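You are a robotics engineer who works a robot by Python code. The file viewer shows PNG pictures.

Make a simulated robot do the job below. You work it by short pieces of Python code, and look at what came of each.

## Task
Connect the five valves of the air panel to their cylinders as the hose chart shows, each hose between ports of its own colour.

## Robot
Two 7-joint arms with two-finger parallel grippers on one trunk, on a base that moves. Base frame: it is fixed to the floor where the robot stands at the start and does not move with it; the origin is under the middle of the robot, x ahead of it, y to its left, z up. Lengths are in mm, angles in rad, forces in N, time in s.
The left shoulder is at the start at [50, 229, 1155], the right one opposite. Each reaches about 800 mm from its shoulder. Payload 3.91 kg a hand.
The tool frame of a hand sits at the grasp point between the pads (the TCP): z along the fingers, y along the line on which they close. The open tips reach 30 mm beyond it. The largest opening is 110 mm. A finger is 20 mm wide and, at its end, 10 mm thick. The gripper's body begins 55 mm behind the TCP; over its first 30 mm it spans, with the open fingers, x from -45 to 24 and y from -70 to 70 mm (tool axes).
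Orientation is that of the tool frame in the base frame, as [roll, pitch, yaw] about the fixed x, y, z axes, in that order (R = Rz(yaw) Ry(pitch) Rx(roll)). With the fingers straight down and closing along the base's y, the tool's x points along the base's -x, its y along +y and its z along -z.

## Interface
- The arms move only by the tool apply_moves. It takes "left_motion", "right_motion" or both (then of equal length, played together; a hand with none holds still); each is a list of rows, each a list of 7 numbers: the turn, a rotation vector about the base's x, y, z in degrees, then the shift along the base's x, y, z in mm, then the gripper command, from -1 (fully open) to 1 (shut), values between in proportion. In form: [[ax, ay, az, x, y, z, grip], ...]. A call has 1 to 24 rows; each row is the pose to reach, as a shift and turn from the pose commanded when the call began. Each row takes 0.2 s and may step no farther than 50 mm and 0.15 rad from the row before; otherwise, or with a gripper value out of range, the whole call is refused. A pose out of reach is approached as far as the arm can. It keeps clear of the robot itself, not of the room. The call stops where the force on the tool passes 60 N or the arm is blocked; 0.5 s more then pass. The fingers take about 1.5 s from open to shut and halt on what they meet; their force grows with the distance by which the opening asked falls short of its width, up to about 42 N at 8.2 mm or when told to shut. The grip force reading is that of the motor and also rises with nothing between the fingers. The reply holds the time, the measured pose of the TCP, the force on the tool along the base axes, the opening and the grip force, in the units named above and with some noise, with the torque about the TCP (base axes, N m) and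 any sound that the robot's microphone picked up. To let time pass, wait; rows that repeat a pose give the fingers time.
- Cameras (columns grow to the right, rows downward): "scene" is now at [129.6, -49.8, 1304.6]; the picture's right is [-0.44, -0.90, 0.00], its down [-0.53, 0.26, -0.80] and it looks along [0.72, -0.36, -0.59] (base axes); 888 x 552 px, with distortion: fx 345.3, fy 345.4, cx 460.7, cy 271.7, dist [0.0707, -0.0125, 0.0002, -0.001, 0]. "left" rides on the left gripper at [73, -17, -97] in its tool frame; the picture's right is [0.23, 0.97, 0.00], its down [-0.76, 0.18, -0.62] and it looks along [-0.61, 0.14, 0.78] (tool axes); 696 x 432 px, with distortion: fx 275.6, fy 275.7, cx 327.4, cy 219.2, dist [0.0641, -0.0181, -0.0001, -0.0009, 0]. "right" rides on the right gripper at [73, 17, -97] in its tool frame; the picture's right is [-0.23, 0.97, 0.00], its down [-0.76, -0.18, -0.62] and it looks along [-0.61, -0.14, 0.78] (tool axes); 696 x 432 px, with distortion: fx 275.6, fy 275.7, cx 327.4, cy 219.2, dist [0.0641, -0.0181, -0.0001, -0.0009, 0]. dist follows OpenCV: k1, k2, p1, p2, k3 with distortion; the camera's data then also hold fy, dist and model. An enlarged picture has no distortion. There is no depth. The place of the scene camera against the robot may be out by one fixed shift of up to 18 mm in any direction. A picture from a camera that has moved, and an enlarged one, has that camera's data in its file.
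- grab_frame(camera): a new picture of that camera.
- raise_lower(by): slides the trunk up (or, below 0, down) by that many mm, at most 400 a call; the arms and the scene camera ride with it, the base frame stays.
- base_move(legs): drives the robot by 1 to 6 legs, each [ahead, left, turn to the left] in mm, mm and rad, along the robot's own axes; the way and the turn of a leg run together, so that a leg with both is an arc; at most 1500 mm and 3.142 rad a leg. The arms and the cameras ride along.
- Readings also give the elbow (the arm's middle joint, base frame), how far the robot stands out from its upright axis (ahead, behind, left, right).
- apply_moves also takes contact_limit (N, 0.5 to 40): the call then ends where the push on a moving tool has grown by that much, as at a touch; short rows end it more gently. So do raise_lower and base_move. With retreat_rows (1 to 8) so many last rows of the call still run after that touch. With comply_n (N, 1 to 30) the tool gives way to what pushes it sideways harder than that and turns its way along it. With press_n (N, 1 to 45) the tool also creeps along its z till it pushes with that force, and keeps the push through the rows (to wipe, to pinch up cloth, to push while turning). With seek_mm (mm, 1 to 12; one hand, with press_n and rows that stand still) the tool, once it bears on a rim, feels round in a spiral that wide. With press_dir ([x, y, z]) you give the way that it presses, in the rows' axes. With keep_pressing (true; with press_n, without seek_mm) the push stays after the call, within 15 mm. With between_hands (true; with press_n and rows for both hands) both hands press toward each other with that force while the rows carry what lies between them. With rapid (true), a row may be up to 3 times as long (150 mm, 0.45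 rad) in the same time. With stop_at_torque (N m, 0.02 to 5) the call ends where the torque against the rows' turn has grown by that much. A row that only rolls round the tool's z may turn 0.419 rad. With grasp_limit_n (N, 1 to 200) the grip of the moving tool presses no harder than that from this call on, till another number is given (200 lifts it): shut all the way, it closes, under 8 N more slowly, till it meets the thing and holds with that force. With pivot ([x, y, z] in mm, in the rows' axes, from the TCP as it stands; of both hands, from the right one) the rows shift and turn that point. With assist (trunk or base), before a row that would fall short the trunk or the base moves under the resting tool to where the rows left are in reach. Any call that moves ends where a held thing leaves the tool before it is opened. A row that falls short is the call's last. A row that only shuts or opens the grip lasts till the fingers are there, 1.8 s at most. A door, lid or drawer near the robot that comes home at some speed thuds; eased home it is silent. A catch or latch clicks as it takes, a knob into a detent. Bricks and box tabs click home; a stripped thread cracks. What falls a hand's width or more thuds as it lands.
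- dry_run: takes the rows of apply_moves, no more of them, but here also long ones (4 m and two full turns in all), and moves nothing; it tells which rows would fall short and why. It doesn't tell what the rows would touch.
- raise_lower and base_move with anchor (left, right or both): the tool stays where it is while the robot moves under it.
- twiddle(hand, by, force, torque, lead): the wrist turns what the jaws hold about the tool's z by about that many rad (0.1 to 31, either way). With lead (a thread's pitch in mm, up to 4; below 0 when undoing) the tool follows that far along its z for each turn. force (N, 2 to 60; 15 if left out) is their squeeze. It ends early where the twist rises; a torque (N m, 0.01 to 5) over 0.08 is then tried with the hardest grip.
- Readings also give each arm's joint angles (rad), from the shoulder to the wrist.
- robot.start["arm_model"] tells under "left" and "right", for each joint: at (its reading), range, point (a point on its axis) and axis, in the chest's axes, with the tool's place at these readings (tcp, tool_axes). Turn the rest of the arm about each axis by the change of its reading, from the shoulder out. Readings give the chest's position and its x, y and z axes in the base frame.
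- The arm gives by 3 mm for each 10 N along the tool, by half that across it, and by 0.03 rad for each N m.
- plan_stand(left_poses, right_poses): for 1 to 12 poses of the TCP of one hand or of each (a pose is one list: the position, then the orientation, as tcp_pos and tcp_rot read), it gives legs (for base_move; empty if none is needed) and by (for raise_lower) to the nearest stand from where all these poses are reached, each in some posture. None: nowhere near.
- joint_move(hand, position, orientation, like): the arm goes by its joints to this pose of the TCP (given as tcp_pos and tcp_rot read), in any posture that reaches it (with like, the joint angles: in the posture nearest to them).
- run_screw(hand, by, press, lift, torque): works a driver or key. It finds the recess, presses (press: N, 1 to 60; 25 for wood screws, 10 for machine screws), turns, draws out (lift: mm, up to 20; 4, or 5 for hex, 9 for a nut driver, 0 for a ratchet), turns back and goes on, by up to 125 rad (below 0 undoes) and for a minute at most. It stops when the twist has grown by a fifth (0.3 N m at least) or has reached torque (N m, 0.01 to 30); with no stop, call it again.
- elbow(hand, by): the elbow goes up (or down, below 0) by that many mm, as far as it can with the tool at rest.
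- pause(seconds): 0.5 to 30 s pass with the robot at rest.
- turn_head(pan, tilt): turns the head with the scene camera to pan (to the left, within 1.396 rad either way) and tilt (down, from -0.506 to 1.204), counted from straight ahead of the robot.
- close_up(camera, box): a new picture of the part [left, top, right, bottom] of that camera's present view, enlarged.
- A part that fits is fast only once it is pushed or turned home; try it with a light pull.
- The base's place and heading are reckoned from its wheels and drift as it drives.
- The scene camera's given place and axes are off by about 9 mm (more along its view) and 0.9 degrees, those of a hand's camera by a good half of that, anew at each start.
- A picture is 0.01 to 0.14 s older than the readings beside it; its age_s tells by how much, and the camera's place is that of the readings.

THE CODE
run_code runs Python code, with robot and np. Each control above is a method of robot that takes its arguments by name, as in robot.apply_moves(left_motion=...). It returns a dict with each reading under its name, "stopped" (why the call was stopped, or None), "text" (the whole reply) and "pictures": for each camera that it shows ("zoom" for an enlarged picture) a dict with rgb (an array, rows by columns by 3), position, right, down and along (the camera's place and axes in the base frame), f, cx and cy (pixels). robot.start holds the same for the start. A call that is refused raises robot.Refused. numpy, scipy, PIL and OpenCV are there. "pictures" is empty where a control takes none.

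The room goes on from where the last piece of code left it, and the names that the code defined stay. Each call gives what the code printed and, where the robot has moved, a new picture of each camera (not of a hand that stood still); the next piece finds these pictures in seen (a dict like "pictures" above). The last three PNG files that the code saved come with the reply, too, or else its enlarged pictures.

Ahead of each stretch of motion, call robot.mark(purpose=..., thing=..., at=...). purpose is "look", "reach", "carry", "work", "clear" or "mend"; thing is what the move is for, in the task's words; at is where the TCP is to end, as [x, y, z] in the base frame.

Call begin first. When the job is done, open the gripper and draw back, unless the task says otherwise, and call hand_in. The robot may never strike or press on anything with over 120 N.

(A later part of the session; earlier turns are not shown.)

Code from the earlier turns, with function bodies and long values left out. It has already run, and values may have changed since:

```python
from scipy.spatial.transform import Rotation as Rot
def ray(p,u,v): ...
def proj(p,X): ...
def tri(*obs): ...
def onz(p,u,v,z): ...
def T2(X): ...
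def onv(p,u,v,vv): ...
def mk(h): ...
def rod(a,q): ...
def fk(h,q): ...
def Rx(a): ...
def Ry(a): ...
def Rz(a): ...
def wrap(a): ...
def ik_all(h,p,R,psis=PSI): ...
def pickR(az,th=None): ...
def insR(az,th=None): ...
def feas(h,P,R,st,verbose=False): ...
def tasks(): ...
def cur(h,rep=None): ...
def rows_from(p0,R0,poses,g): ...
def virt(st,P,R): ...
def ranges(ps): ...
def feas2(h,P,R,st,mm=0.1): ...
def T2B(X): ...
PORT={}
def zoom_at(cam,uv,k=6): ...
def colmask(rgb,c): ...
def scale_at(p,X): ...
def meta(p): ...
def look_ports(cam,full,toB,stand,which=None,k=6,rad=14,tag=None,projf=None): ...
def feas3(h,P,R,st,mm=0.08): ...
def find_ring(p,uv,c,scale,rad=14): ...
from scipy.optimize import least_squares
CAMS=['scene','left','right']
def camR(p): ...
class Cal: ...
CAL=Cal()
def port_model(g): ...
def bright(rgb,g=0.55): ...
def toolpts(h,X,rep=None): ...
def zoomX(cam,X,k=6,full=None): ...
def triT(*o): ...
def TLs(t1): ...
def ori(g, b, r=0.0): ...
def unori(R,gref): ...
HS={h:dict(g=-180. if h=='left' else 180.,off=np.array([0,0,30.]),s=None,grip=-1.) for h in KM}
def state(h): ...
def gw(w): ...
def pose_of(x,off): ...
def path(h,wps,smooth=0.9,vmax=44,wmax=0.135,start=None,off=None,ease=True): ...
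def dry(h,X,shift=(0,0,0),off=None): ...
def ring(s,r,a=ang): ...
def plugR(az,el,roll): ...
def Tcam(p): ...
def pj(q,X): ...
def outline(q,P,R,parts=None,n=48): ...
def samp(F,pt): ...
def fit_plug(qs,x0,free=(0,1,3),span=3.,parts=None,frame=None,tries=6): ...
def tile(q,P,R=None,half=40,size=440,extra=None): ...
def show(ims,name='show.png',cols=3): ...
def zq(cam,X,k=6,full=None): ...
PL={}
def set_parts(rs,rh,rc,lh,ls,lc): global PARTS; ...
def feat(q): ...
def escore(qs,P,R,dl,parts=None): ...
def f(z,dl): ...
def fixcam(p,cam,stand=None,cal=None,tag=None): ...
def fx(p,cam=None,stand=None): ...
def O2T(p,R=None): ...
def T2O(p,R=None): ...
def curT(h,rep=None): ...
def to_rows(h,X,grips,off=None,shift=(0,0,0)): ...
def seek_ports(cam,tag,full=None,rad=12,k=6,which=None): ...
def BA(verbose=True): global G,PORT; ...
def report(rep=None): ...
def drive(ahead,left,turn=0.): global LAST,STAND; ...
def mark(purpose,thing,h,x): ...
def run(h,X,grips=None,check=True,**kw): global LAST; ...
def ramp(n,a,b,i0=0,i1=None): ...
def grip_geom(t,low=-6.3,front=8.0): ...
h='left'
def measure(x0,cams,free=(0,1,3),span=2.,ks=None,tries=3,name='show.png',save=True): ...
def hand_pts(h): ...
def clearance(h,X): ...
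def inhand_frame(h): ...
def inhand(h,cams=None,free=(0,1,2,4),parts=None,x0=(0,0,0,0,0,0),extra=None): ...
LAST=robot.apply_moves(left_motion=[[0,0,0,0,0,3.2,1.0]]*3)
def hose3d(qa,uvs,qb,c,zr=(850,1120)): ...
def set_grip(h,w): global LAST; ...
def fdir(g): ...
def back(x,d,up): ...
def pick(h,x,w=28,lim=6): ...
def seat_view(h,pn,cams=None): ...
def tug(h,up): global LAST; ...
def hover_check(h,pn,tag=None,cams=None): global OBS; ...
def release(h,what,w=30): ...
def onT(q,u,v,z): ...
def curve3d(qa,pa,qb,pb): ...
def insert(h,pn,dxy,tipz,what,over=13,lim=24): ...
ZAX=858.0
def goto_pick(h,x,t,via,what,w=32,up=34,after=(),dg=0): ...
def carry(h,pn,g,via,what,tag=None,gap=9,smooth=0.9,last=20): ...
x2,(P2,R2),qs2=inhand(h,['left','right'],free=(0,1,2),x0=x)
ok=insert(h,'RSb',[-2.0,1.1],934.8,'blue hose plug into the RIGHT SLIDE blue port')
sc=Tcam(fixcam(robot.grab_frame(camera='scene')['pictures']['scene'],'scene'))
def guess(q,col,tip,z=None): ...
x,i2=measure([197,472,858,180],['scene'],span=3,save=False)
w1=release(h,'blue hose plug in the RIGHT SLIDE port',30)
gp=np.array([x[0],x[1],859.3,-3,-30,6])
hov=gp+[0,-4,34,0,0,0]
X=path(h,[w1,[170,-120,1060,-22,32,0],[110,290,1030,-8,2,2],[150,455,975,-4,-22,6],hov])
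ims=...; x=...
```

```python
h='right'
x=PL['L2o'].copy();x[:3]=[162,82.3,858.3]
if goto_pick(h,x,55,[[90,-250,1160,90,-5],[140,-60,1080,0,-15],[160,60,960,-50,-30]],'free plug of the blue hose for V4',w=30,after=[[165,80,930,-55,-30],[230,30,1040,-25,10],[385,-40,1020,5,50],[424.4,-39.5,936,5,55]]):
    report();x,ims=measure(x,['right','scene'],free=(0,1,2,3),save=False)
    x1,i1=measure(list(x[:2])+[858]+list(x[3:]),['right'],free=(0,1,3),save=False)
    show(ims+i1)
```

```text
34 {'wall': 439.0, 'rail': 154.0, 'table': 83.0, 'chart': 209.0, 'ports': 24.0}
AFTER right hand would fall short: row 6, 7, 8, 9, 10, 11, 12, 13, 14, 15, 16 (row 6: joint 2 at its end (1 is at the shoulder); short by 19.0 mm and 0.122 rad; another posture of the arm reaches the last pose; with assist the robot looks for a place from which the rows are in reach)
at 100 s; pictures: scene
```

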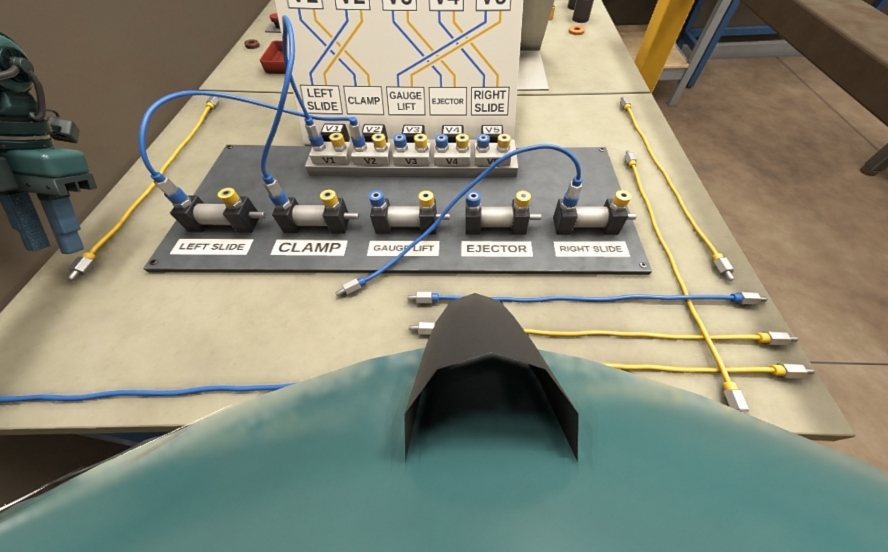

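```python
def chestT():
    return O2T(LAST['chest position'],np.array(LAST['chest axes']).T)
def solutions(h,x,dz=0):
    c,Rc=chestT();p,R=pose_of(np.array(list(x)+[0]*(6-len(x)),float),HS[h]['off'])
    o=ik_all(h,Rc.T@(p-c-[0,0,dz]),Rc.T@R)
    q,E,ps,m=o;ok=m>0.08;return q[ok],E[ok]@Rc.T+c+[0,0,dz],np.degrees(ps[ok]),m[ok]
def jpath(h,q1,dz=0,n=30):
    c,Rc=chestT();c=c+[0,0,dz];q0=np.array(LAST[h+'_joint angles']);T=[];E=[];W=[]
    for t in np.linspace(0,1,n):
        p,R,P,A=fk(h,q0+(q1-q0)*t);T.append(Rc@p+c);E.append(Rc@P[3]+c);W.append(Rc@P[5]+c)
    return np.array(T),np.array(E),np.array(W)
print(chestT())
for tgt in ([140,-150,1120,0,-5],[150,-60,1080,-20,-15],[155,30,1010,-45,-25],[120,-300,1140,30,0]):
    q,E,ps,m=solutions('right',tgt);print(tgt)
    for i in np.argsort(ps):
        if 95<=ps[i]<=150 and q[i,1]<1.57 and q[i,5]>0 and round(ps[i])%10==0:
            T,Ee,W=jpath('right',q[i]);a,b=T[0],T[-1];d=(b-a)/np.linalg.norm(b-a);dev=np.linalg.norm(np.cross(T-a,d),axis=1).max()
            z=Ee[Ee[:,1]<-470,2].min()
            print(' ',ps[i].round(),q[i],'E',E[i].round(),'min elbow z over rail',z.round(),'dev',dev.round(),'tcp zmin',T[:,2].min().round(),'umax',T[:,0].max().round())
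```

```text
(array([-226.81,  -83.43, 1169.4 ]), array([[ 1.  , -0.01,  0.  ],
       [ 0.01,  1.  ,  0.  ],
       [-0.  ,  0.  ,  1.  ]]))
[140, -150, 1120, 0, -5]
  100.0 [ 2.02  0.49 -1.55  1.81 -1.04  1.71  1.38] E [  82. -437. 1293.] min elbow z over rail 1129.0 dev 65.0 tcp zmin 1149.0 umax 143.0
  110.0 [ 2.17  0.48 -1.73  1.81 -0.94  1.6   1.3 ] E [  63. -435. 1328.] min elbow z over rail 1136.0 dev 57.0 tcp zmin 1149.0 umax 143.0
  120.0 [ 2.32  0.45 -1.91  1.81 -0.83  1.49  1.21] E [  42. -426. 1361.] min elbow z over rail 1140.0 dev 49.0 tcp zmin 1149.0 umax 143.0
  130.0 [ 2.46  0.39 -2.07  1.81 -0.71  1.39  1.11] E [  20. -411. 1390.] min elbow z over rail 1142.0 dev 41.0 tcp zmin 1149.0 umax 143.0
  140.0 [ 2.58  0.32 -2.23  1.81 -0.58  1.31  1.  ] E [  -2. -391. 1416.] min elbow z over rail 1142.0 dev 48.0 tcp zmin 1146.0 umax 143.0
  150.0 [ 2.68  0.23 -2.37  1.81 -0.44  1.24  0.87] E [ -25. -366. 1437.] min elbow z over rail 1141.0 dev 69.0 tcp zmin 1142.0 umax 143.0
[150, -60, 1080, -20, -15]
  100.0 [ 1.89  0.25 -1.59  1.57 -1.    1.6   1.7 ] E [ 116. -366. 1266.] min elbow z over rail 1104.0 dev 87.0 tcp zmin 1109.0 umax 171.0
  110.0 [ 2.02  0.24 -1.74  1.57 -0.87  1.5   1.62] E [ 104. -363. 1299.] min elbow z over rail 1111.0 dev 77.0 tcp zmin 1109.0 umax 163.0
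  120.0 [ 2.14  0.21 -1.89  1.57 -0.74  1.41  1.54] E [  89. -355. 1329.] min elbow z over rail 1116.0 dev 67.0 tcp zmin 1109.0 umax 158.0
  130.0 [ 2.25  0.16 -2.04  1.57 -0.6   1.34  1.44] E [  72. -342. 1357.] min elbow z over rail 1119.0 dev 57.0 tcp zmin 1109.0 umax 158.0
  140.0 [ 2.36  0.1  -2.18  1.57 -0.45  1.27  1.33] E [  53. -324. 1381.] min elbow z over rail 1120.0 dev 50.0 tcp zmin 1109.0 umax 158.0
  150.0 [ 2.45  0.03 -2.31  1.57 -0.29  1.23  1.2 ] E [  33. -302. 1400.] min elbow z over rail 1120.0 dev 70.0 tcp zmin 1108.0 umax 158.0
[155, 30, 1010, -45, -25]
  100.0 [ 1.75  0.11 -1.67  1.45 -1.    1.3   2.06] E [ 132. -323. 1222.] min elbow z over rail 1080.0 dev 110.0 tcp zmin 1037.0 umax 199.0
  110.0 [ 1.86  0.09 -1.81  1.45 -0.85  1.2   1.98] E [ 125. -317. 1253.] min elbow z over rail 1088.0 dev 98.0 tcp zmin 1037.0 umax 190.0
  120.0 [ 1.97  0.06 -1.95  1.45 -0.68  1.12  1.89] E [ 115. -307. 1283.] min elbow z over rail 1093.0 dev 86.0 tcp zmin 1037.0 umax 180.0
  130.0 [ 2.07  0.01 -2.09  1.45 -0.5   1.05  1.78] E [ 103. -293. 1309.] min elbow z over rail 1096.0 dev 74.0 tcp zmin 1037.0 umax 168.0
  140.0 [ 2.17 -0.06 -2.22  1.45 -0.31  1.01  1.65] E [  88. -276. 1332.] min elbow z over rail 1098.0 dev 74.0 tcp zmin 1037.0 umax 164.0
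  150.0 [ 2.25 -0.13 -2.34  1.45 -0.11  0.98  1.52] E [  71. -255. 1351.] min elbow z over rail 1099.0 dev 93.0 tcp zmin 1037.0 umax 164.0
[120, -300, 1140, 30, 0]
  100.0 [ 2.38  0.96 -1.85  2.05 -0.99  1.71  0.56] E [ -33. -553. 1306.] min elbow z over rail 1169.0 dev 45.0 tcp zmin 1154.0 umax 120.0
  110.0 [ 2.6   0.9  -2.12  2.05 -0.91  1.59  0.47] E [ -56. -542. 1341.] min elbow z over rail 1171.0 dev 40.0 tcp zmin 1156.0 umax 120.0
  120.0 [ 2.78  0.81 -2.35  2.05 -0.82  1.48  0.37] E [ -78. -525. 1374.] min elbow z over rail 1170.0 dev 37.0 tcp zmin 1157.0 umax 120.0
at 100 s; pictures: none, as the robot has not moved
```

```python
def jmove(h,x,psi,sg=1,go=True):
    global LAST
    q,E,ps,m=solutions(h,x);ok=(q[:,1]<1.57)&(q[:,5]*sg>0);i=np.where(ok)[0][np.argmin(np.abs(ps[ok]-psi))]
    T,Ee,W=jpath(h,q[i]);over=Ee[:,1]<-470
    print('psi',ps[i],q[i],'E',E[i].round(),'over rail',Ee[over,2].min().round() if over.any() else None,'Evmax',Ee[:,1].max().round())
    if not go: return T,Ee,W
    p,R=T2O(*pose_of(np.array(list(x)+[0]*(6-len(x)),float),HS[h]['off']))
    LAST=robot.joint_move(hand=h,position=[float(c) for c in p],orientation=[float(c) for c in Rot.from_matrix(R).as_euler('xyz')],like=[float(c) for c in q[i]])
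    HS[h]['g']=x[3]
tg=[125,-270,1175,15,0]
T,Ee,W=jmove('right',tg,112,go=False)
if Ee[Ee[:,1]<-470,2].min()>1165:
    mark('reach','free plug of the blue hose for V4','right',[162,82.3,858.3,-56,-35])
    jmove('right',tg,112);report()
    x=PL['L2o'].copy();x[:3]=[162,82.3,858.3]
    if goto_pick(h,x,55,[[145,-90,1110,-15,-12],[160,60,960,-50,-30]],'free plug of the blue hose for V4',w=30,after=[[165,80,930,-55,-30],[230,30,1040,-25,10],[385,-40,1020,5,50],[424.4,-39.5,936,5,55]]):
        report();x,ims=measure(x,['right','scene'],free=(0,1,2,3),save=False)
        x1,i1=measure(list(x[:2])+[858]+list(x[3:]),['right'],free=(0,1,3),save=False)
        show(ims+i1)
```

```text
psi 110.0 [ 2.54  0.8  -1.97  1.94 -0.86  1.67  0.79] E [ -35. -521. 1353.] over rail 1166.0 Evmax -521.0
psi 110.0 [ 2.54  0.8  -1.97  1.94 -0.86  1.67  0.79] E [ -35. -521. 1353.] over rail 1166.0 Evmax -521.0
t 105.0 stopped: None
left x [195.8 467.9 897.5  -3.  -29.7   5.8] w 29.7 gf 0.2 F [0.1 0.2 0.6] q [ 1.6   0.92 -2.    0.83 -1.46  1.78 -0.16] E [  19.  382. 1166.]
right x [ 126.5 -270.  1175.7   14.8    0.2   -0.1] w 109.7 gf 0.0 F [0.  0.  0.1] q [ 2.49  0.81 -1.9   1.93 -0.88  1.71  0.81] E [ -30. -521. 1342.]
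chest [-227.   -85.  1166.3]
13 {'wall': 439.0, 'rail': 276.0, 'table': 83.0, 'chart': 209.0, 'ports': 24.0}
t 108.0 stopped: None
EXTRA {"right joints allow a turn about the tool's z of": [1.745, -5.061]}
left x [195.8 467.9 897.4  -3.  -29.7   5.8] w 29.7 gf 0.1 F [-1.   0.7  0.5] q [ 1.6   0.92 -2.    0.83 -1.46  1.78 -0.16] E [  19.  382. 1166.]
right x [163.1  78.6 892.3 -55.8 -35.2   0. ] w 29.7 gf 0.1 F [ 0.3 -0.4  0.6] q [ 1.73 -0.05 -2.12  1.31 -0.56  0.81  1.81] E [ 131. -279. 1206.]
chest [-227.4  -83.5 1165.6]
plug [162.4   82.93 858.74 127.05   0.     0.  ] 0.328
plug [163.21  84.7  858.   122.4    0.     0.  ] 0.427
at 108 s; pictures: scene, right, show.png
```

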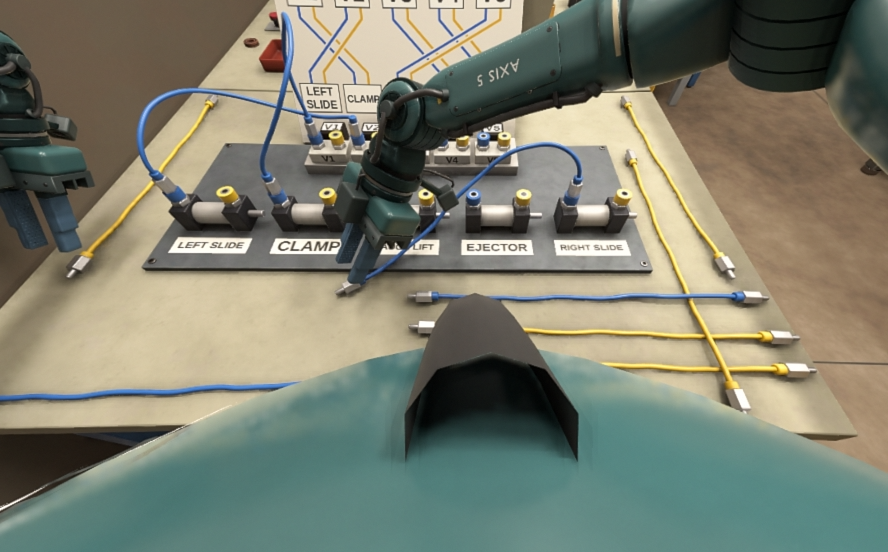

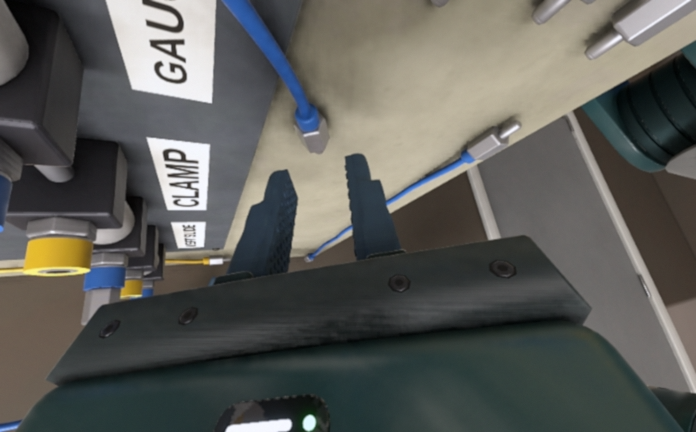

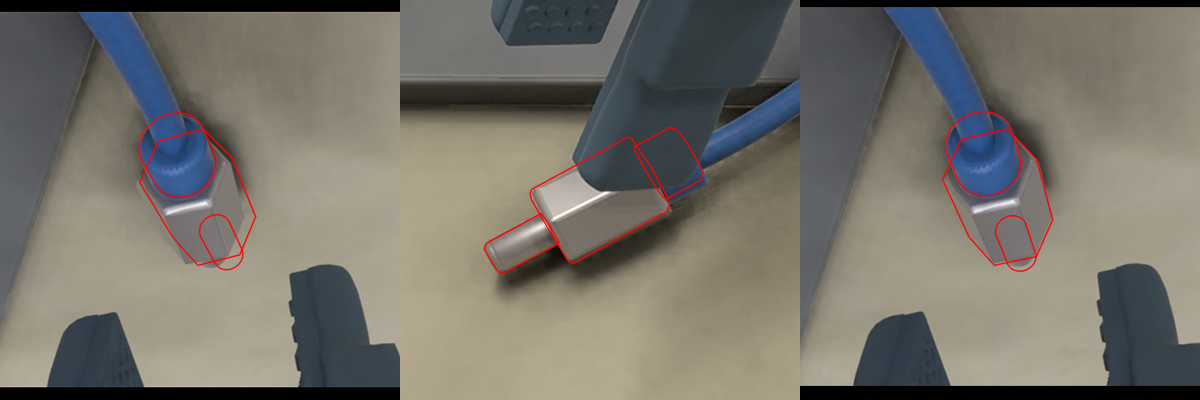

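```python
if pick(h,[163.0,84.0,857.8,123.5],27):
    tip,ims=carry(h,'V4b',8,[[165,80,930,-55,-30],[230,30,1040,-25,10],[385,-40,1020,5,50]],'blue hose plug to the blue port of V4','right9')
```

```text
at pick [-0.  -0.5 -1.3  0.2 -0.2  0.1] None
width 16.8
18 {'wall': 419.0, 'rail': 420.0, 'table': 70.0, 'chart': 66.0, 'ports': 9.0}
t 114.7 stopped: None
EXTRA {"right joints allow a turn about the tool's z of": [1.92, -5.061]}
left x [195.8 467.9 897.5  -3.  -29.7   5.8] w 29.7 gf 0.0 F [0.6 0.3 0.6] q [ 1.6   0.92 -2.    0.83 -1.46  1.78 -0.16] E [  19.  382. 1166.]
right x [424.5 -41.6 956.5   8.1  55.2   0.3] w 16.8 gf 41.5 F [ 0.5 -0.2 -0.3] q [ 1.83  0.02 -2.23  1.39 -2.35  0.84  1.83] E [ 126. -299. 1233.]
chest [-229.5  -83.6 1164.1]
[('V2y', np.float64(2.7)), ('V3b', np.float64(2.7)), ('V4y', np.float64(2.8)), ('V5b', np.float64(2.8)), ('V5y', np.float64(2.9))]
G [423.95  14.78  -0.   926.47 926.49 144.    -0.    35.99 144.95  73.97] -0.11 sd [0.59 0.53 0.   0.81 0.8 ] cost 31.9 465
tag [-1.08 -0.73 -0.36]
in hand [ 2.5  -2.98 -1.05  0.    0.    0.  ] 0.34 tip [425.3 -38.8 930.4] axis [ 0.    0.01 -1.  ]
port [423.85 -39.2  926.47] port-tip [-1.41 -0.43 -3.96] port-nominal [-0.69  2.8  -6.43]
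at 115 s; pictures: scene, right, show.png
```

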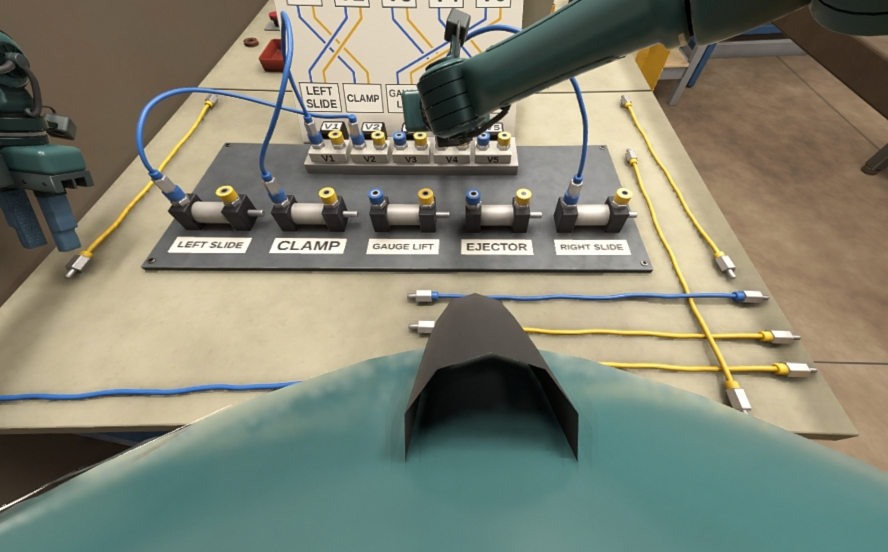

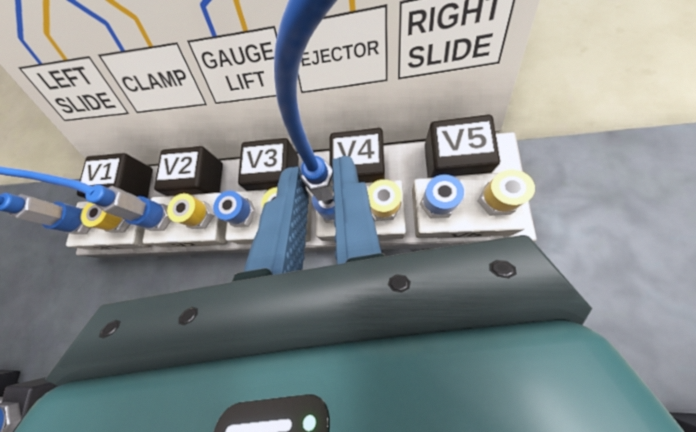

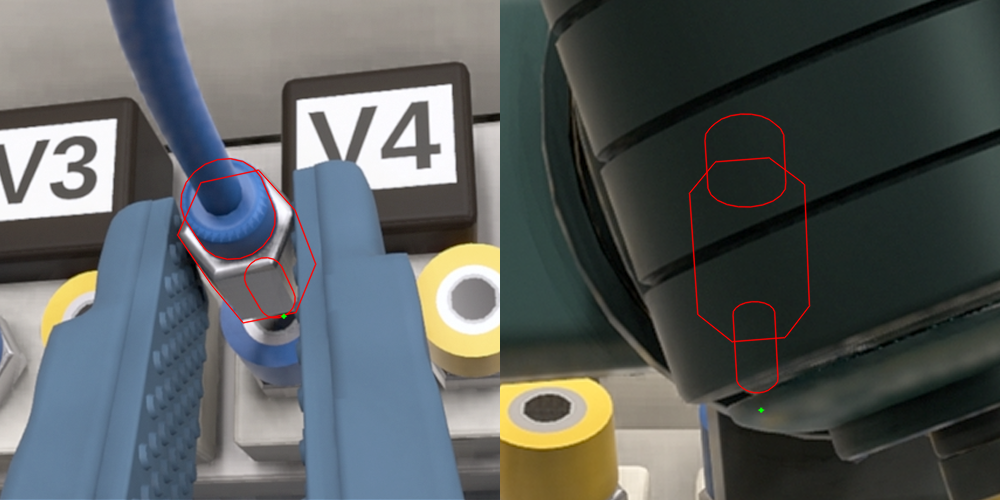

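```python
for k in CAMS:print(k,CAL.cam[k][:3],np.degrees(CAL.cam[k][3:]))
print(CAL.fing)
def cam_fix_from_ports(h,obs):
    """shift of the hand camera (table frame) that makes the seen ports agree; small turn allowed"""
    qs=[Tcam(fixcam(o['p'],h)) for o in obs]
    def res(z):
        r=[]
        for o,q in zip(obs,qs):
            Rq=Rot.from_rotvec(z[3:]).as_matrix()@camR(q);c=(PORT[o['id']]-q['position']-z[:3])@Rq
            m=(np.array(o['uv'])-[q['cx'],q['cy']])/q['f'];r+=list((c[:2]/c[2]-m)*c[2]/0.1)
        return np.array(r+list(z[:3]/1.5)+list(z[3:]/0.002))
    s=least_squares(res,np.zeros(6),loss='soft_l1');return s.x,np.abs(res(s.x)[:-6]).max()*0.1
def rel_check(h,pn,s0=0.,roll=0.):
    obs=seek_ports(h,'tmp',k=3,rad=6)
    z,e=cam_fix_from_ports(h,obs) if len(obs)>=2 else (np.zeros(6),-1)
    x,(P,R),qs=inhand(h,[h],free=(1,2,5),x0=(s0,0,0,0,0,roll));q=qs[0]
    Q=Rot.from_rotvec(z[3:]).as_matrix();tip=P+R[:,0]*23.6;tipc=q['position']+z[:3]+Q@(tip-q['position'])
    portc=q['position']+Q.T@(PORT[pn]-q['position']-z[:3])
    d=PORT[pn]-tipc
    print('ports seen',len(obs),'cam shift',z[:3],np.degrees(z[3:]),'err',round(e,2),'\nport-tip',d)
    return d,x,[tile(q,P,R,size=550,half=32,extra=np.array([portc]))]
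for s0 in (0,-1.5):
    d,x,ims=rel_check(h,'V4b',s0)
show(ims)
```

```text
scene [-1.8   2.92  1.72] [-0.12 -0.27  0.32]
left [-6.76  3.85  1.42] [ 0.1  -0.11  0.17]
right [ 3.12  2.79 -6.78] [0.03 0.11 0.3 ]
[ 9.82  0.95 28.37]
in hand [ 0.   -2.53  0.11  0.    0.   19.82] 0.544 tip [424.2 -39.4 932.9] axis [ 0.    0.01 -1.  ]
ports seen 5 cam shift [-0.76 -1.3  -0.47] [ 0.04  0.01 -0.05] err 0.02 
port-tip [ 0.46  1.44 -5.99]
in hand [-1.5  -2.34  0.71  0.    0.   22.98] 0.54 tip [423.6 -39.7 934.4] axis [ 0.    0.01 -1.  ]
ports seen 5 cam shift [-0.76 -1.3  -0.47] [ 0.04  0.01 -0.05] err 0.02 
port-tip [ 1.04  1.72 -7.48]
at 115 s; pictures: show.png
```

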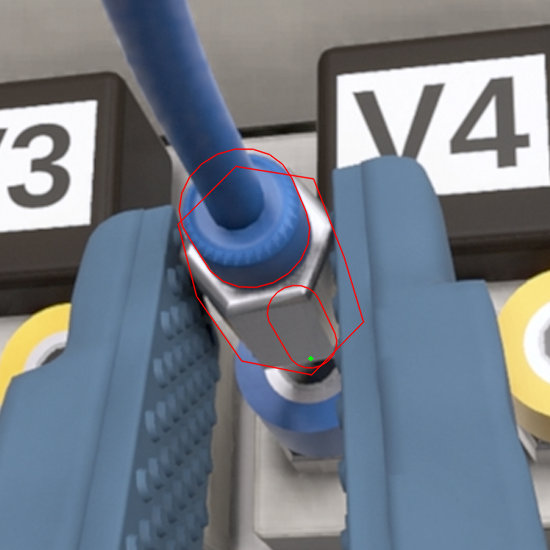

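```python
ok=insert(h,'V4b',[0.7,1.7],PORT['V4b'][2]+7.0,'blue hose plug into the blue port of V4');print(ok)
show(seat_view(h,'V4b',['right']))
```

```text
depth 13.1 moved [  1.7   2.5 -20.1  -0.3   1.3  -0.2] F [-2.6, -0.7, 16.6] heard snap stopped None
tug force [0.14, -2.15, -8.87] [-1.1, -1.0, -10.5] rise 1.2 None
True
at 118 s; pictures: scene, right, show.png
```

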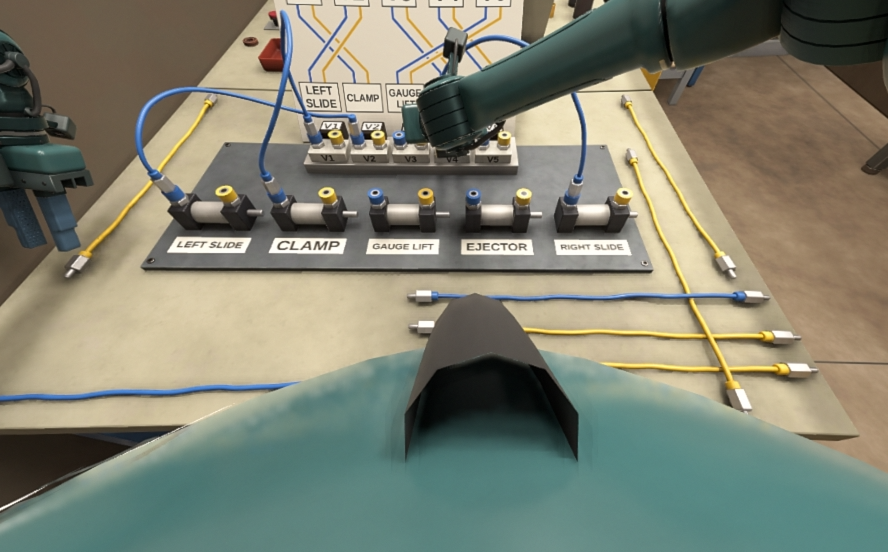

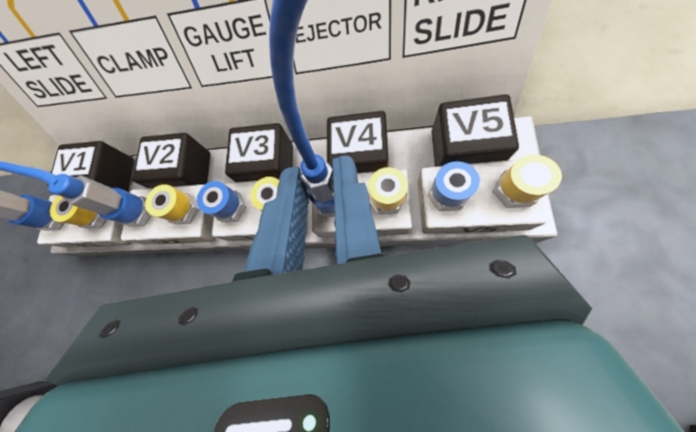

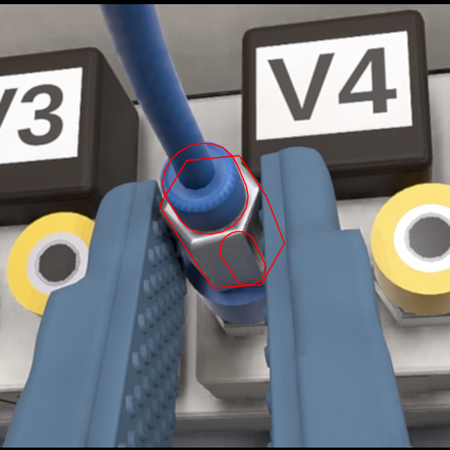

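```python
ZAX=859.6;ZP=857.9
w1=release(h,'blue hose plug in V4',25)
X=path(h,[w1,[320,-58,1025,8,45],[245,-150,1110,0,22],[230,-320,1135,0,10]]);print(len(X),clearance(h,X))
mark('clear','blue hose plug in V4',h,X[-1])
run(h,X);report()
h='left'
x,i1=measure([197.4,472.3,ZAX,180],['left'],free=(0,1,3),save=False);x2,i2=measure([197.4,472.3,ZAX,180],['scene'],free=(0,1,3),save=False)
show(i1+i2)
```

```text
12 {'wall': 526.0, 'rail': 201.0, 'table': 113.0, 'chart': 78.0, 'ports': 17.0}
t 122.4 stopped: None
EXTRA {"right joints allow a turn about the tool's z of": [2.269, -3.84]}
left x [195.4 468.4 897.8  -2.9 -29.7   5.8] w 29.7 gf 0.1 F [0.  0.4 0.4] q [ 1.6   0.92 -2.    0.83 -1.46  1.78 -0.16] E [  19.  382. 1165.]
right x [ 227.5 -319.2 1138.7   -0.3   10.8    0.2] w 24.7 gf 0.1 F [-0.4  0.1  0. ] q [ 2.36  0.88 -1.97  1.81 -1.19  1.56  0.87] E [ -18. -539. 1311.]
chest [-227.6  -82.8 1167.3]
plug [199.82 471.25 859.6  179.62   0.     0.  ] 0.507
plug [196.95 470.02 859.6  179.04   0.     0.  ] 0.415
at 122 s; pictures: scene, right, show.png
```

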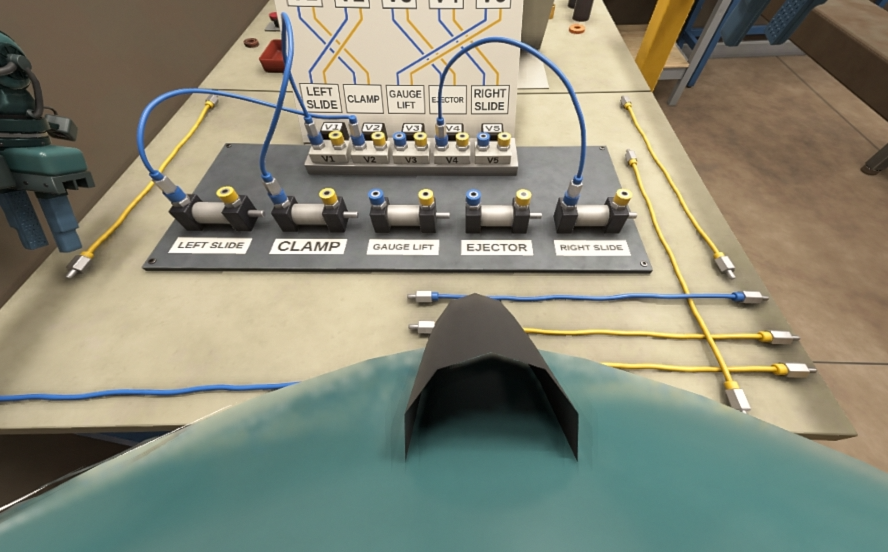

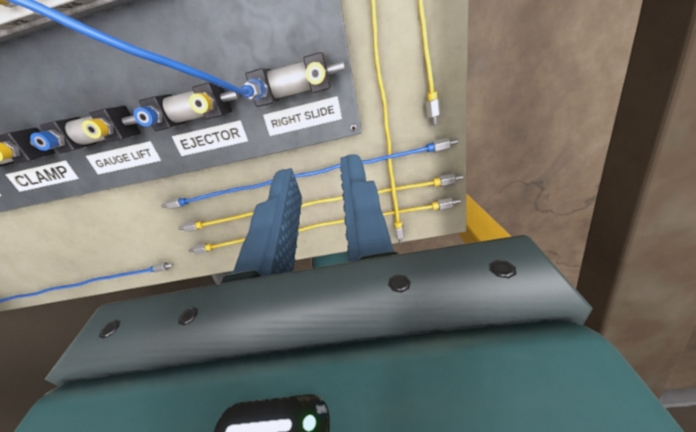

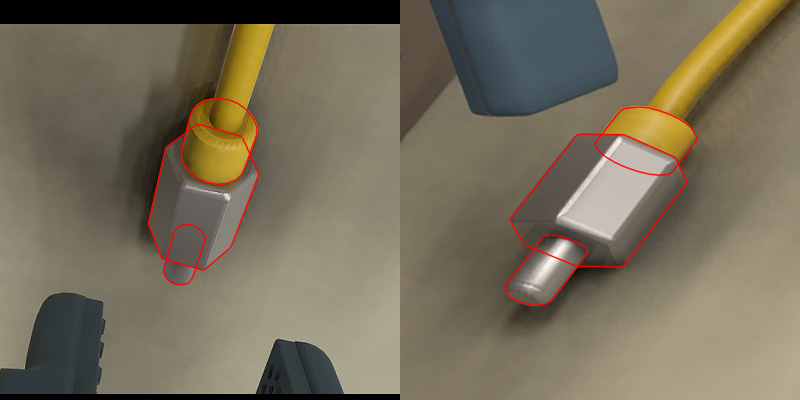

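```python
def trail(X,far,L=425):
    far=np.array(far,float);out=[]
    Xf=np.stack([np.interp(np.linspace(0,len(X)-1,400),np.arange(len(X)),X[:,j]) for j in range(3)],1)
    for p in Xf:
        Lh=np.sqrt(max(L**2-(p[2]-860+25)**2,900))-10;d=far-p[:2];n=np.linalg.norm(d)
        if n>Lh: far=p[:2]+d*Lh/n;out.append(far)
    return np.array(out)
gp=np.array([198.4,471,859.4,-3,-30,6])
port=PORT['EJy'];hovE=np.array([port[0],port[1],port[2]+32.6,-35,60,0])
for via in ([[170,460,940,-3,-22,4],[60,445,1080,0,10],[-10,420,1150,0,25],[10,250,1150,-10,15],[60,20,1080,-15,20],[110,-110,1030,-25,35],[250,-160,1000,-33,56]],
            [[170,460,940,-3,-22,4],[70,445,1100,0,15],[20,430,1190,0,35],[40,260,1190,-10,25],[70,20,1090,-15,20],[110,-110,1030,-25,35],[250,-160,1000,-33,56]],
            [[170,460,940,-3,-22,4],[40,445,1040,0,0],[-30,420,1110,0,10],[-10,260,1110,-10,5],[50,20,1060,-15,15],[110,-110,1030,-25,35],[250,-160,1000,-33,56]]):
    X=path(h,via+[hovE],start=gp);tr=trail(X,[640,470]);print(len(X),clearance(h,X),dry(h,[gp]+list(X[1::2])))
    print('  u at v=420,390,350,300:',[int(tr[np.argmin(abs(tr[:,1]-v)),0]) for v in (420,390,350,300)],'end',tr[-1].round())
```

```text
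27 {'wall': 17.0, 'rail': 354.0, 'table': 83.0, 'chart': 149.0, 'ports': 27.0} left hand would fall short: row 9, 10, 11, 12 (row 9: joint 4 at its end (1 is at the shoulder); short by 44.0 mm and 0.017 rad; another posture of the arm reaches the last pose; with assist the robot looks for a place from which the rows are in reach)
  u at v=420,390,350,300: [220, 198, 178, 163] end [162. 212.]
28 {'wall': 17.0, 'rail': 354.0, 'table': 83.0, 'chart': 149.0, 'ports': 27.0} every row is in reach
  u at v=420,390,350,300: [204, 185, 169, 156] end [157. 210.]
27 {'wall': 17.0, 'rail': 354.0, 'table': 82.0, 'chart': 149.0, 'ports': 27.0} left hand would fall short: row 8, 9, 10, 11, 12, 13 (row 8: joint 4 at its end (1 is at the shoulder); short by 7.0 mm and 0.0 rad; another posture of the arm reaches the last pose; with assist the robot looks for a place from which the rows are in reach)
  u at v=420,390,350,300: [235, 212, 190, 173] end [170. 214.]
at 122 s; pictures: scene
```

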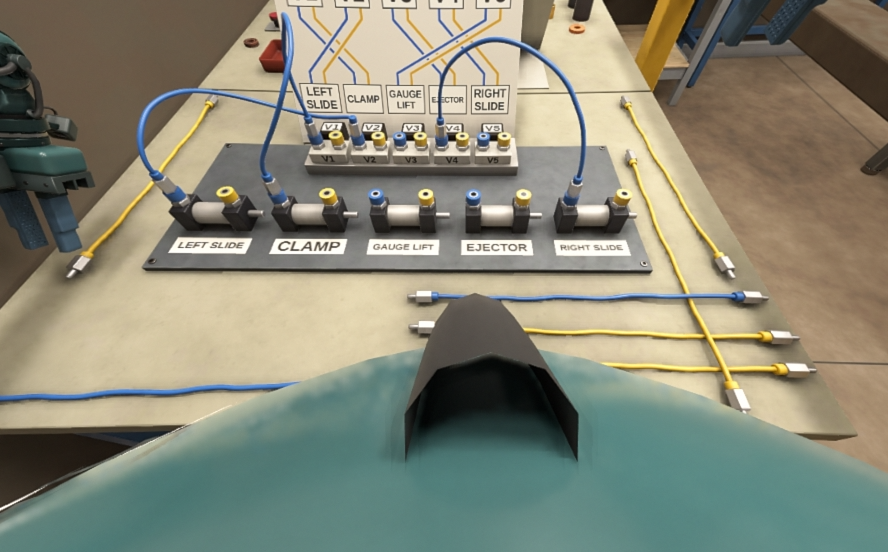

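```python
def carry(h,pn,g,via,what,gap=9,smooth=0.9,last=20,s0=-1.0):
    port=PORT[pn];hov=np.array([port[0],port[1],port[2]+23.6+gap,g,HS[h]['th'],0])
    X=path(h,list(via)+([hov+[0,0,last,0,0,0]] if last else [])+[hov],smooth=smooth);print(len(X),clearance(h,X))
    mark('carry',what,h,hov-[0,0,12.6+gap,0,0,0])
    if not run(h,X): return None
    report()
    d,x,ims=rel_check(h,pn,s0)
    fr=inhand_frame(h);P=fr[0]+fr[1]@x[:3];R=fr[1]@plugR(*x[3:])
    ims.append(tile(zq('scene',P),P,R,size=550,half=40,extra=np.array([PORT[pn]])));show(ims);return d
mark('reach','yellow hose at the left side, near plug',h,gp)
ok=run(h,path(h,[gp],vmax=14),gw(27),check=False,contact_limit=6);print((state(h)-gp).round(1))
if ok:
    set_grip(h,0);print(LAST['left_gripper_width'])
    if 14<LAST['left_gripper_width']<19:
        d=carry(h,'EJy',-35,[[170,460,940,-3,-22,4],[70,445,1100,0,15],[20,430,1190,0,35],[40,260,1190,-10,25],[70,20,1090,-15,20],[110,-110,1030,-25,35],[250,-160,1000,-33,56]],'yellow hose plug to the EJECTOR yellow port')
```

```text
[-0.2  0.4 -0.1 -0.1  0.2  0.3]
16.7
28 {'wall': 17.0, 'rail': 354.0, 'table': 83.0, 'chart': 149.0, 'ports': 27.0}
t 131.8 stopped: None
EXTRA {"left joints allow a turn about the tool's z of": [5.061, -2.094]}
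left x [ 280.6 -167.6  959.   -35.3   59.9    0. ] w 16.7 gf 42.8 F [-1.   1.2  0.3] q [ 1.4   0.36 -1.71  1.93 -2.82  0.99  1.36] E [ 112.  238. 1112.]
right x [ 227.3 -319.2 1138.5   -0.3   10.8    0.2] w 24.7 gf 0.1 F [-0.4  0.5 -0.7] q [ 2.36  0.87 -1.98  1.81 -1.19  1.56  0.87] E [ -16. -532. 1311.]
chest [-227.9  -83.3 1166.5]
in hand [-1.   -0.57 -1.62  0.    0.    6.45] 0.554 tip [ 282.3 -168.1  936.4] axis [-0.  0. -1.]
ports seen 4 cam shift [-0.78  0.44  0.64] [-0.03  0.04  0.01] err 0.02 
port-tip [ -1.78   0.79 -10.56]
at 132 s; pictures: scene, left, show.png
```

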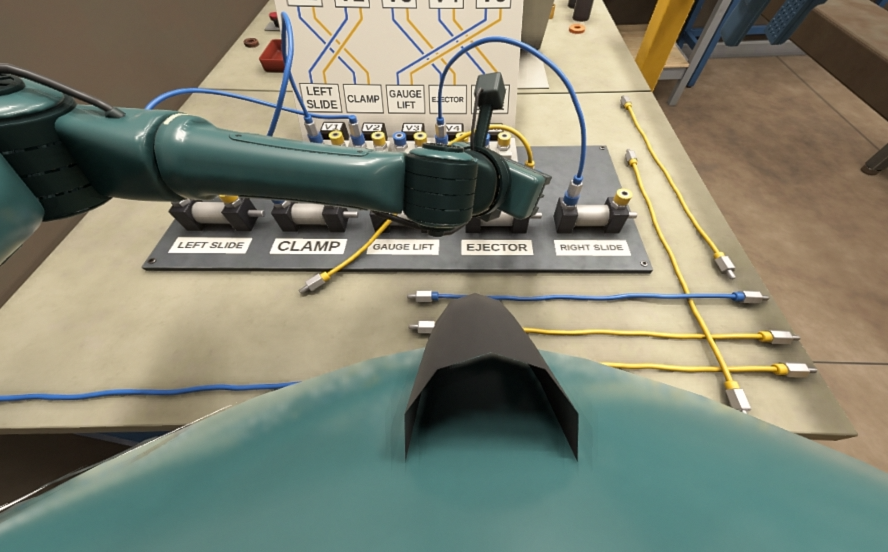

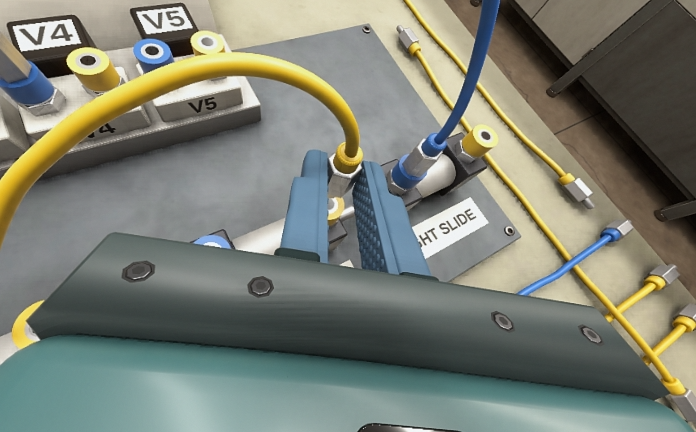

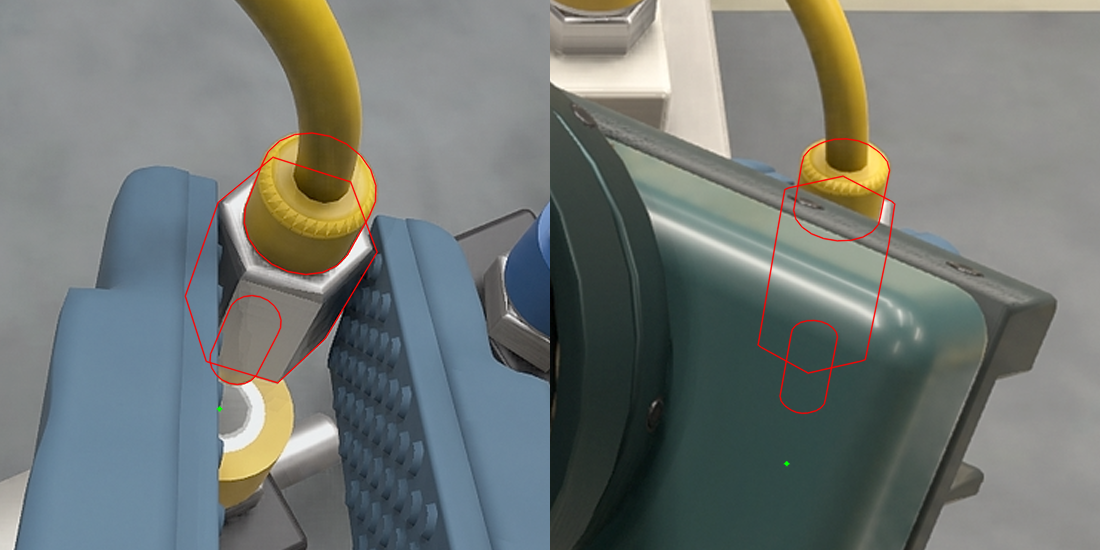

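```python
def ins(h,pn,d,what,**kw): return insert(h,pn,d[:2],PORT[pn][2]-d[2],what,**kw)
def scene_q(): return Tcam(fixcam(robot.grab_frame(camera='scene')['pictures']['scene'],'scene'))
def guess(q,col,tip,z=None):
    z=z or ZAX;a=onT(q,*col,z);b=onT(q,*tip,z);az=np.degrees(np.arctan2(*(b-a)[[1,0]]));c=(a+b)/2-fdir(az)*2
    return [c[0],c[1],z,az]
ok=ins(h,'EJy',d,'yellow hose plug into the EJECTOR yellow port',over=12);print(ok)
x,i2=measure(guess(scene_q(),(329,274),(301,293)),['scene'],span=5,save=False,tries=5);PL['SYLf']=x
show([seat_view(h,'EJy',['left'])[0][25:425,25:425]]+i2)
```

```text
depth 3.1 moved [ -2.    1.  -13.7  -0.1   0.5  -0.1] F [-1.1, -0.8, 5.5] heard None stopped None
False
plug [162.3  128.56 859.6  142.28   0.     0.  ] 0.511
at 133 s; pictures: scene, left, show.png
```

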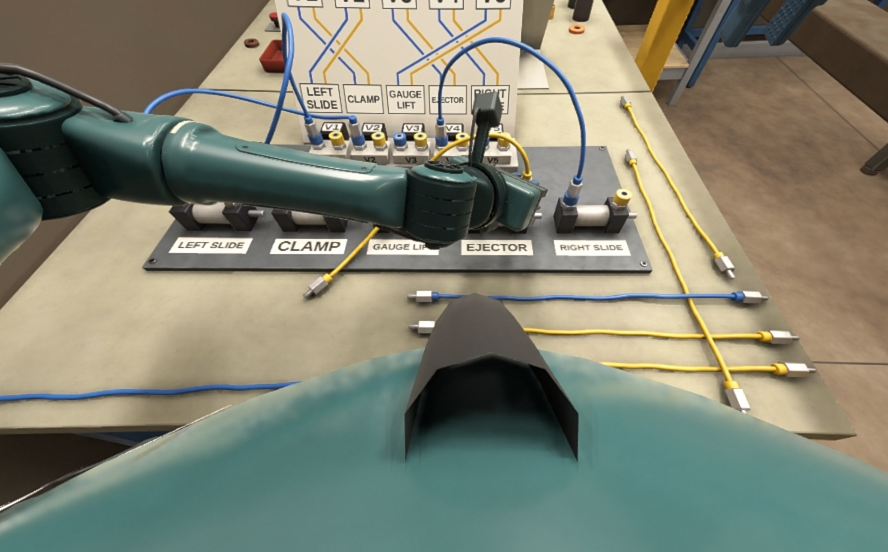

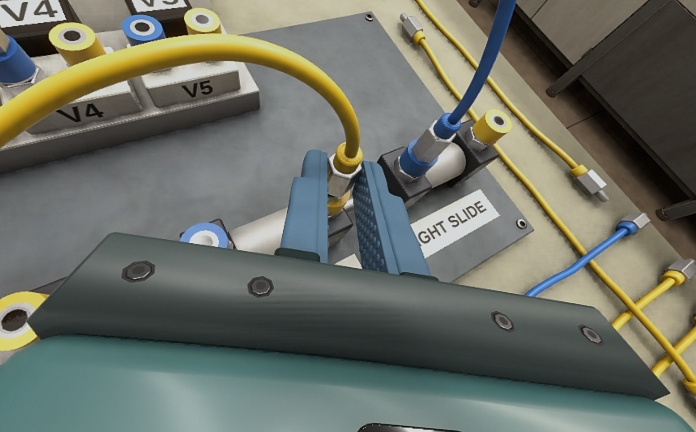

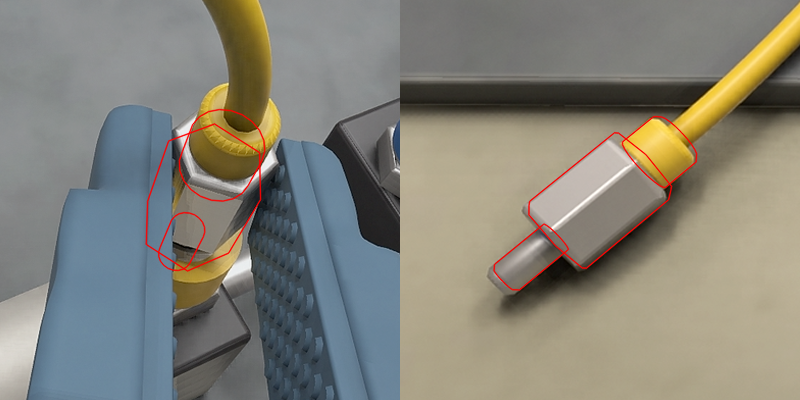

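```python
print(LAST['text']);report()
x=state('left')
print(dry('left',[x+[0,0,-5,0,0,0],x+[0,0,-12,0,0,0],x+[0,0,-22,0,0,0]]))
for g in (-35,-42,-50):
    q,E,ps,m=solutions('left',list(x[:2])+[925,g,60,0]);ok=(q[:,5]>0)&(q[:,1]<1.57);print(g,ranges(ps[ok]) if ok.any() else None)
show([np.zeros((8,8,3),np.uint8)])
```

```text
clock: 133.2
left_tcp_pos: [624.9, -538.2, 960.8]
left_tcp_rot: [3.14, -1.054, -1.008]
left_wrist_force: [-1.1, -0.8, 5.5]
left_torque: [-0.09, 0.03, -0.04]
left_gripper_width: 16.6
left_grasp_force: 42.2
left_joint angles: [1.405, 0.354, -1.773, 1.92, -2.878, 0.962, 1.435]
left_elbow: [635.7, -120.5, 1116.6]
left hand out of reach, approached as far as the arm can: row 5 (row 5: joint 5 at its end (1 is at the shoulder); short by 4.0 mm and 0.0 rad)
right_tcp_pos: [527.5, -679.2, 1167.7]
right_tcp_rot: [-3.138, -0.188, -0.398]
right_wrist_force: [-0.4, -0.7, 0.3]
right_torque: [0.02, 0.05, 0.0]
right_gripper_width: 24.7
right_grasp_force: 0.1
right_joint angles: [2.358, 0.874, -1.977, 1.812, -1.194, 1.555, 0.871]
right_elbow: [226.4, -784.4, 1310.6]
left joints allow a turn about the tool's z of: [4.538, -1.92]
trunk travel left (down, up): [-385.0, 118.0]
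robot x, y, heading: [200.3, -290.3, -0.381]
stands out: [525.0, 295.0, 376.0, 526.0]
chest position: [201.3, -288.6, 1167.0]
chest axes: [[0.9286, -0.3712, 0.0007], [0.3712, 0.9286, 0.0], [-0.0006, 0.0003, 1.0]]
head pan, tilt: [0.0, 0.949]
t 133.2 stopped: None
EXTRA {'left hand out of reach, approached as far as the arm can': 'row 5 (row 5: joint 5 at its end (1 is at the shoulder); short by 4.0 mm and 0.0 rad)', "left joints allow a turn about the tool's z of": [4.538, -1.92]}
left x [ 278.6 -166.6  945.3  -35.4   60.4   -0. ] w 16.6 gf 42.2 F [-0.7 -1.2  5.5] q [ 1.41  0.35 -1.77  1.92 -2.88  0.96  1.44] E [ 109.  238. 1117.]
right x [ 227.3 -319.7 1138.5   -0.3   10.8    0.2] w 24.7 gf 0.1 F [-0.1 -0.8  0.3] q [ 2.36  0.87 -1.98  1.81 -1.19  1.55  0.87] E [ -16. -532. 1311.]
chest [-228.4  -83.3 1167. ]
left hand would fall short: row 2, 3 (row 2: joint 5 at its end (1 is at the shoulder); short by 7.0 mm and 0.0 rad; another posture of the arm reaches the last pose; with assist the robot looks for a place from which the rows are in reach)
-35 None
-42 None
-50 [(0, 90)]
at 133 s; pictures: scene, show.png
```

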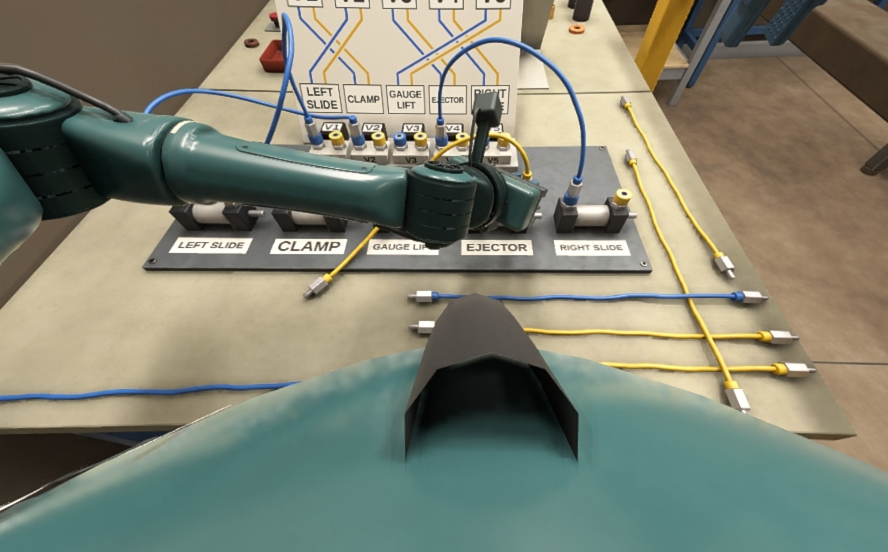

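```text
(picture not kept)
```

```python
x=state(h);a=x.copy();a[3]=-53;a[4]=60;b=a.copy();b[2]-=18
X=np.array([x+(a-x)*(i+1)/4 for i in range(4)]+[a+(b-a)*(i+1)/6 for i in range(6)])
print(clearance(h,X))
mark('mend','yellow hose plug into the EJECTOR yellow port',h,b+[0,0,9,0,0,0])
if run(h,X,contact_limit=22):
    s=state(h);print((s-x).round(1),LAST['left_wrist_force'],LAST.get('heard'));report()
    if 'snap' in str(LAST.get('heard')): print(tug(h,(s[2]-b[2])+4+3.5))
show(seat_view(h,'EJy'))
```

```text
{'wall': 508.0, 'rail': 362.0, 'table': 82.0, 'chart': 195.0, 'ports': -5.0}
[  0.4  -0.1  -9.9 -17.7   0.4   0.1] [-2.0, 1.7, 18.9] snap
t 135.5 stopped: None
EXTRA {"left joints allow a turn about the tool's z of": [4.363, -3.316], 'heard': 'snap'}
left x [ 279.  -166.7  935.4  -53.1   60.8    0. ] w 16.6 gf 41.7 F [-2.5  0.8 18.9] q [ 1.4   0.47 -1.76  1.84 -2.71  0.53  1.09] E [ 100.  270. 1111.]
right x [ 226.3 -318.8 1139.9   -0.3   10.9    0.2] w 24.7 gf 0.1 F [-0.1 -0.2  0.2] q [ 2.36  0.87 -1.98  1.81 -1.19  1.56  0.87] E [ -18. -533. 1314.]
chest [-228.2  -83.7 1165.2]
tug force [-0.64, -3.73, -4.89] [-0.3, -3.7, -7.0] rise 0.6 None
True
at 136 s; pictures: scene, left, show.png
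```

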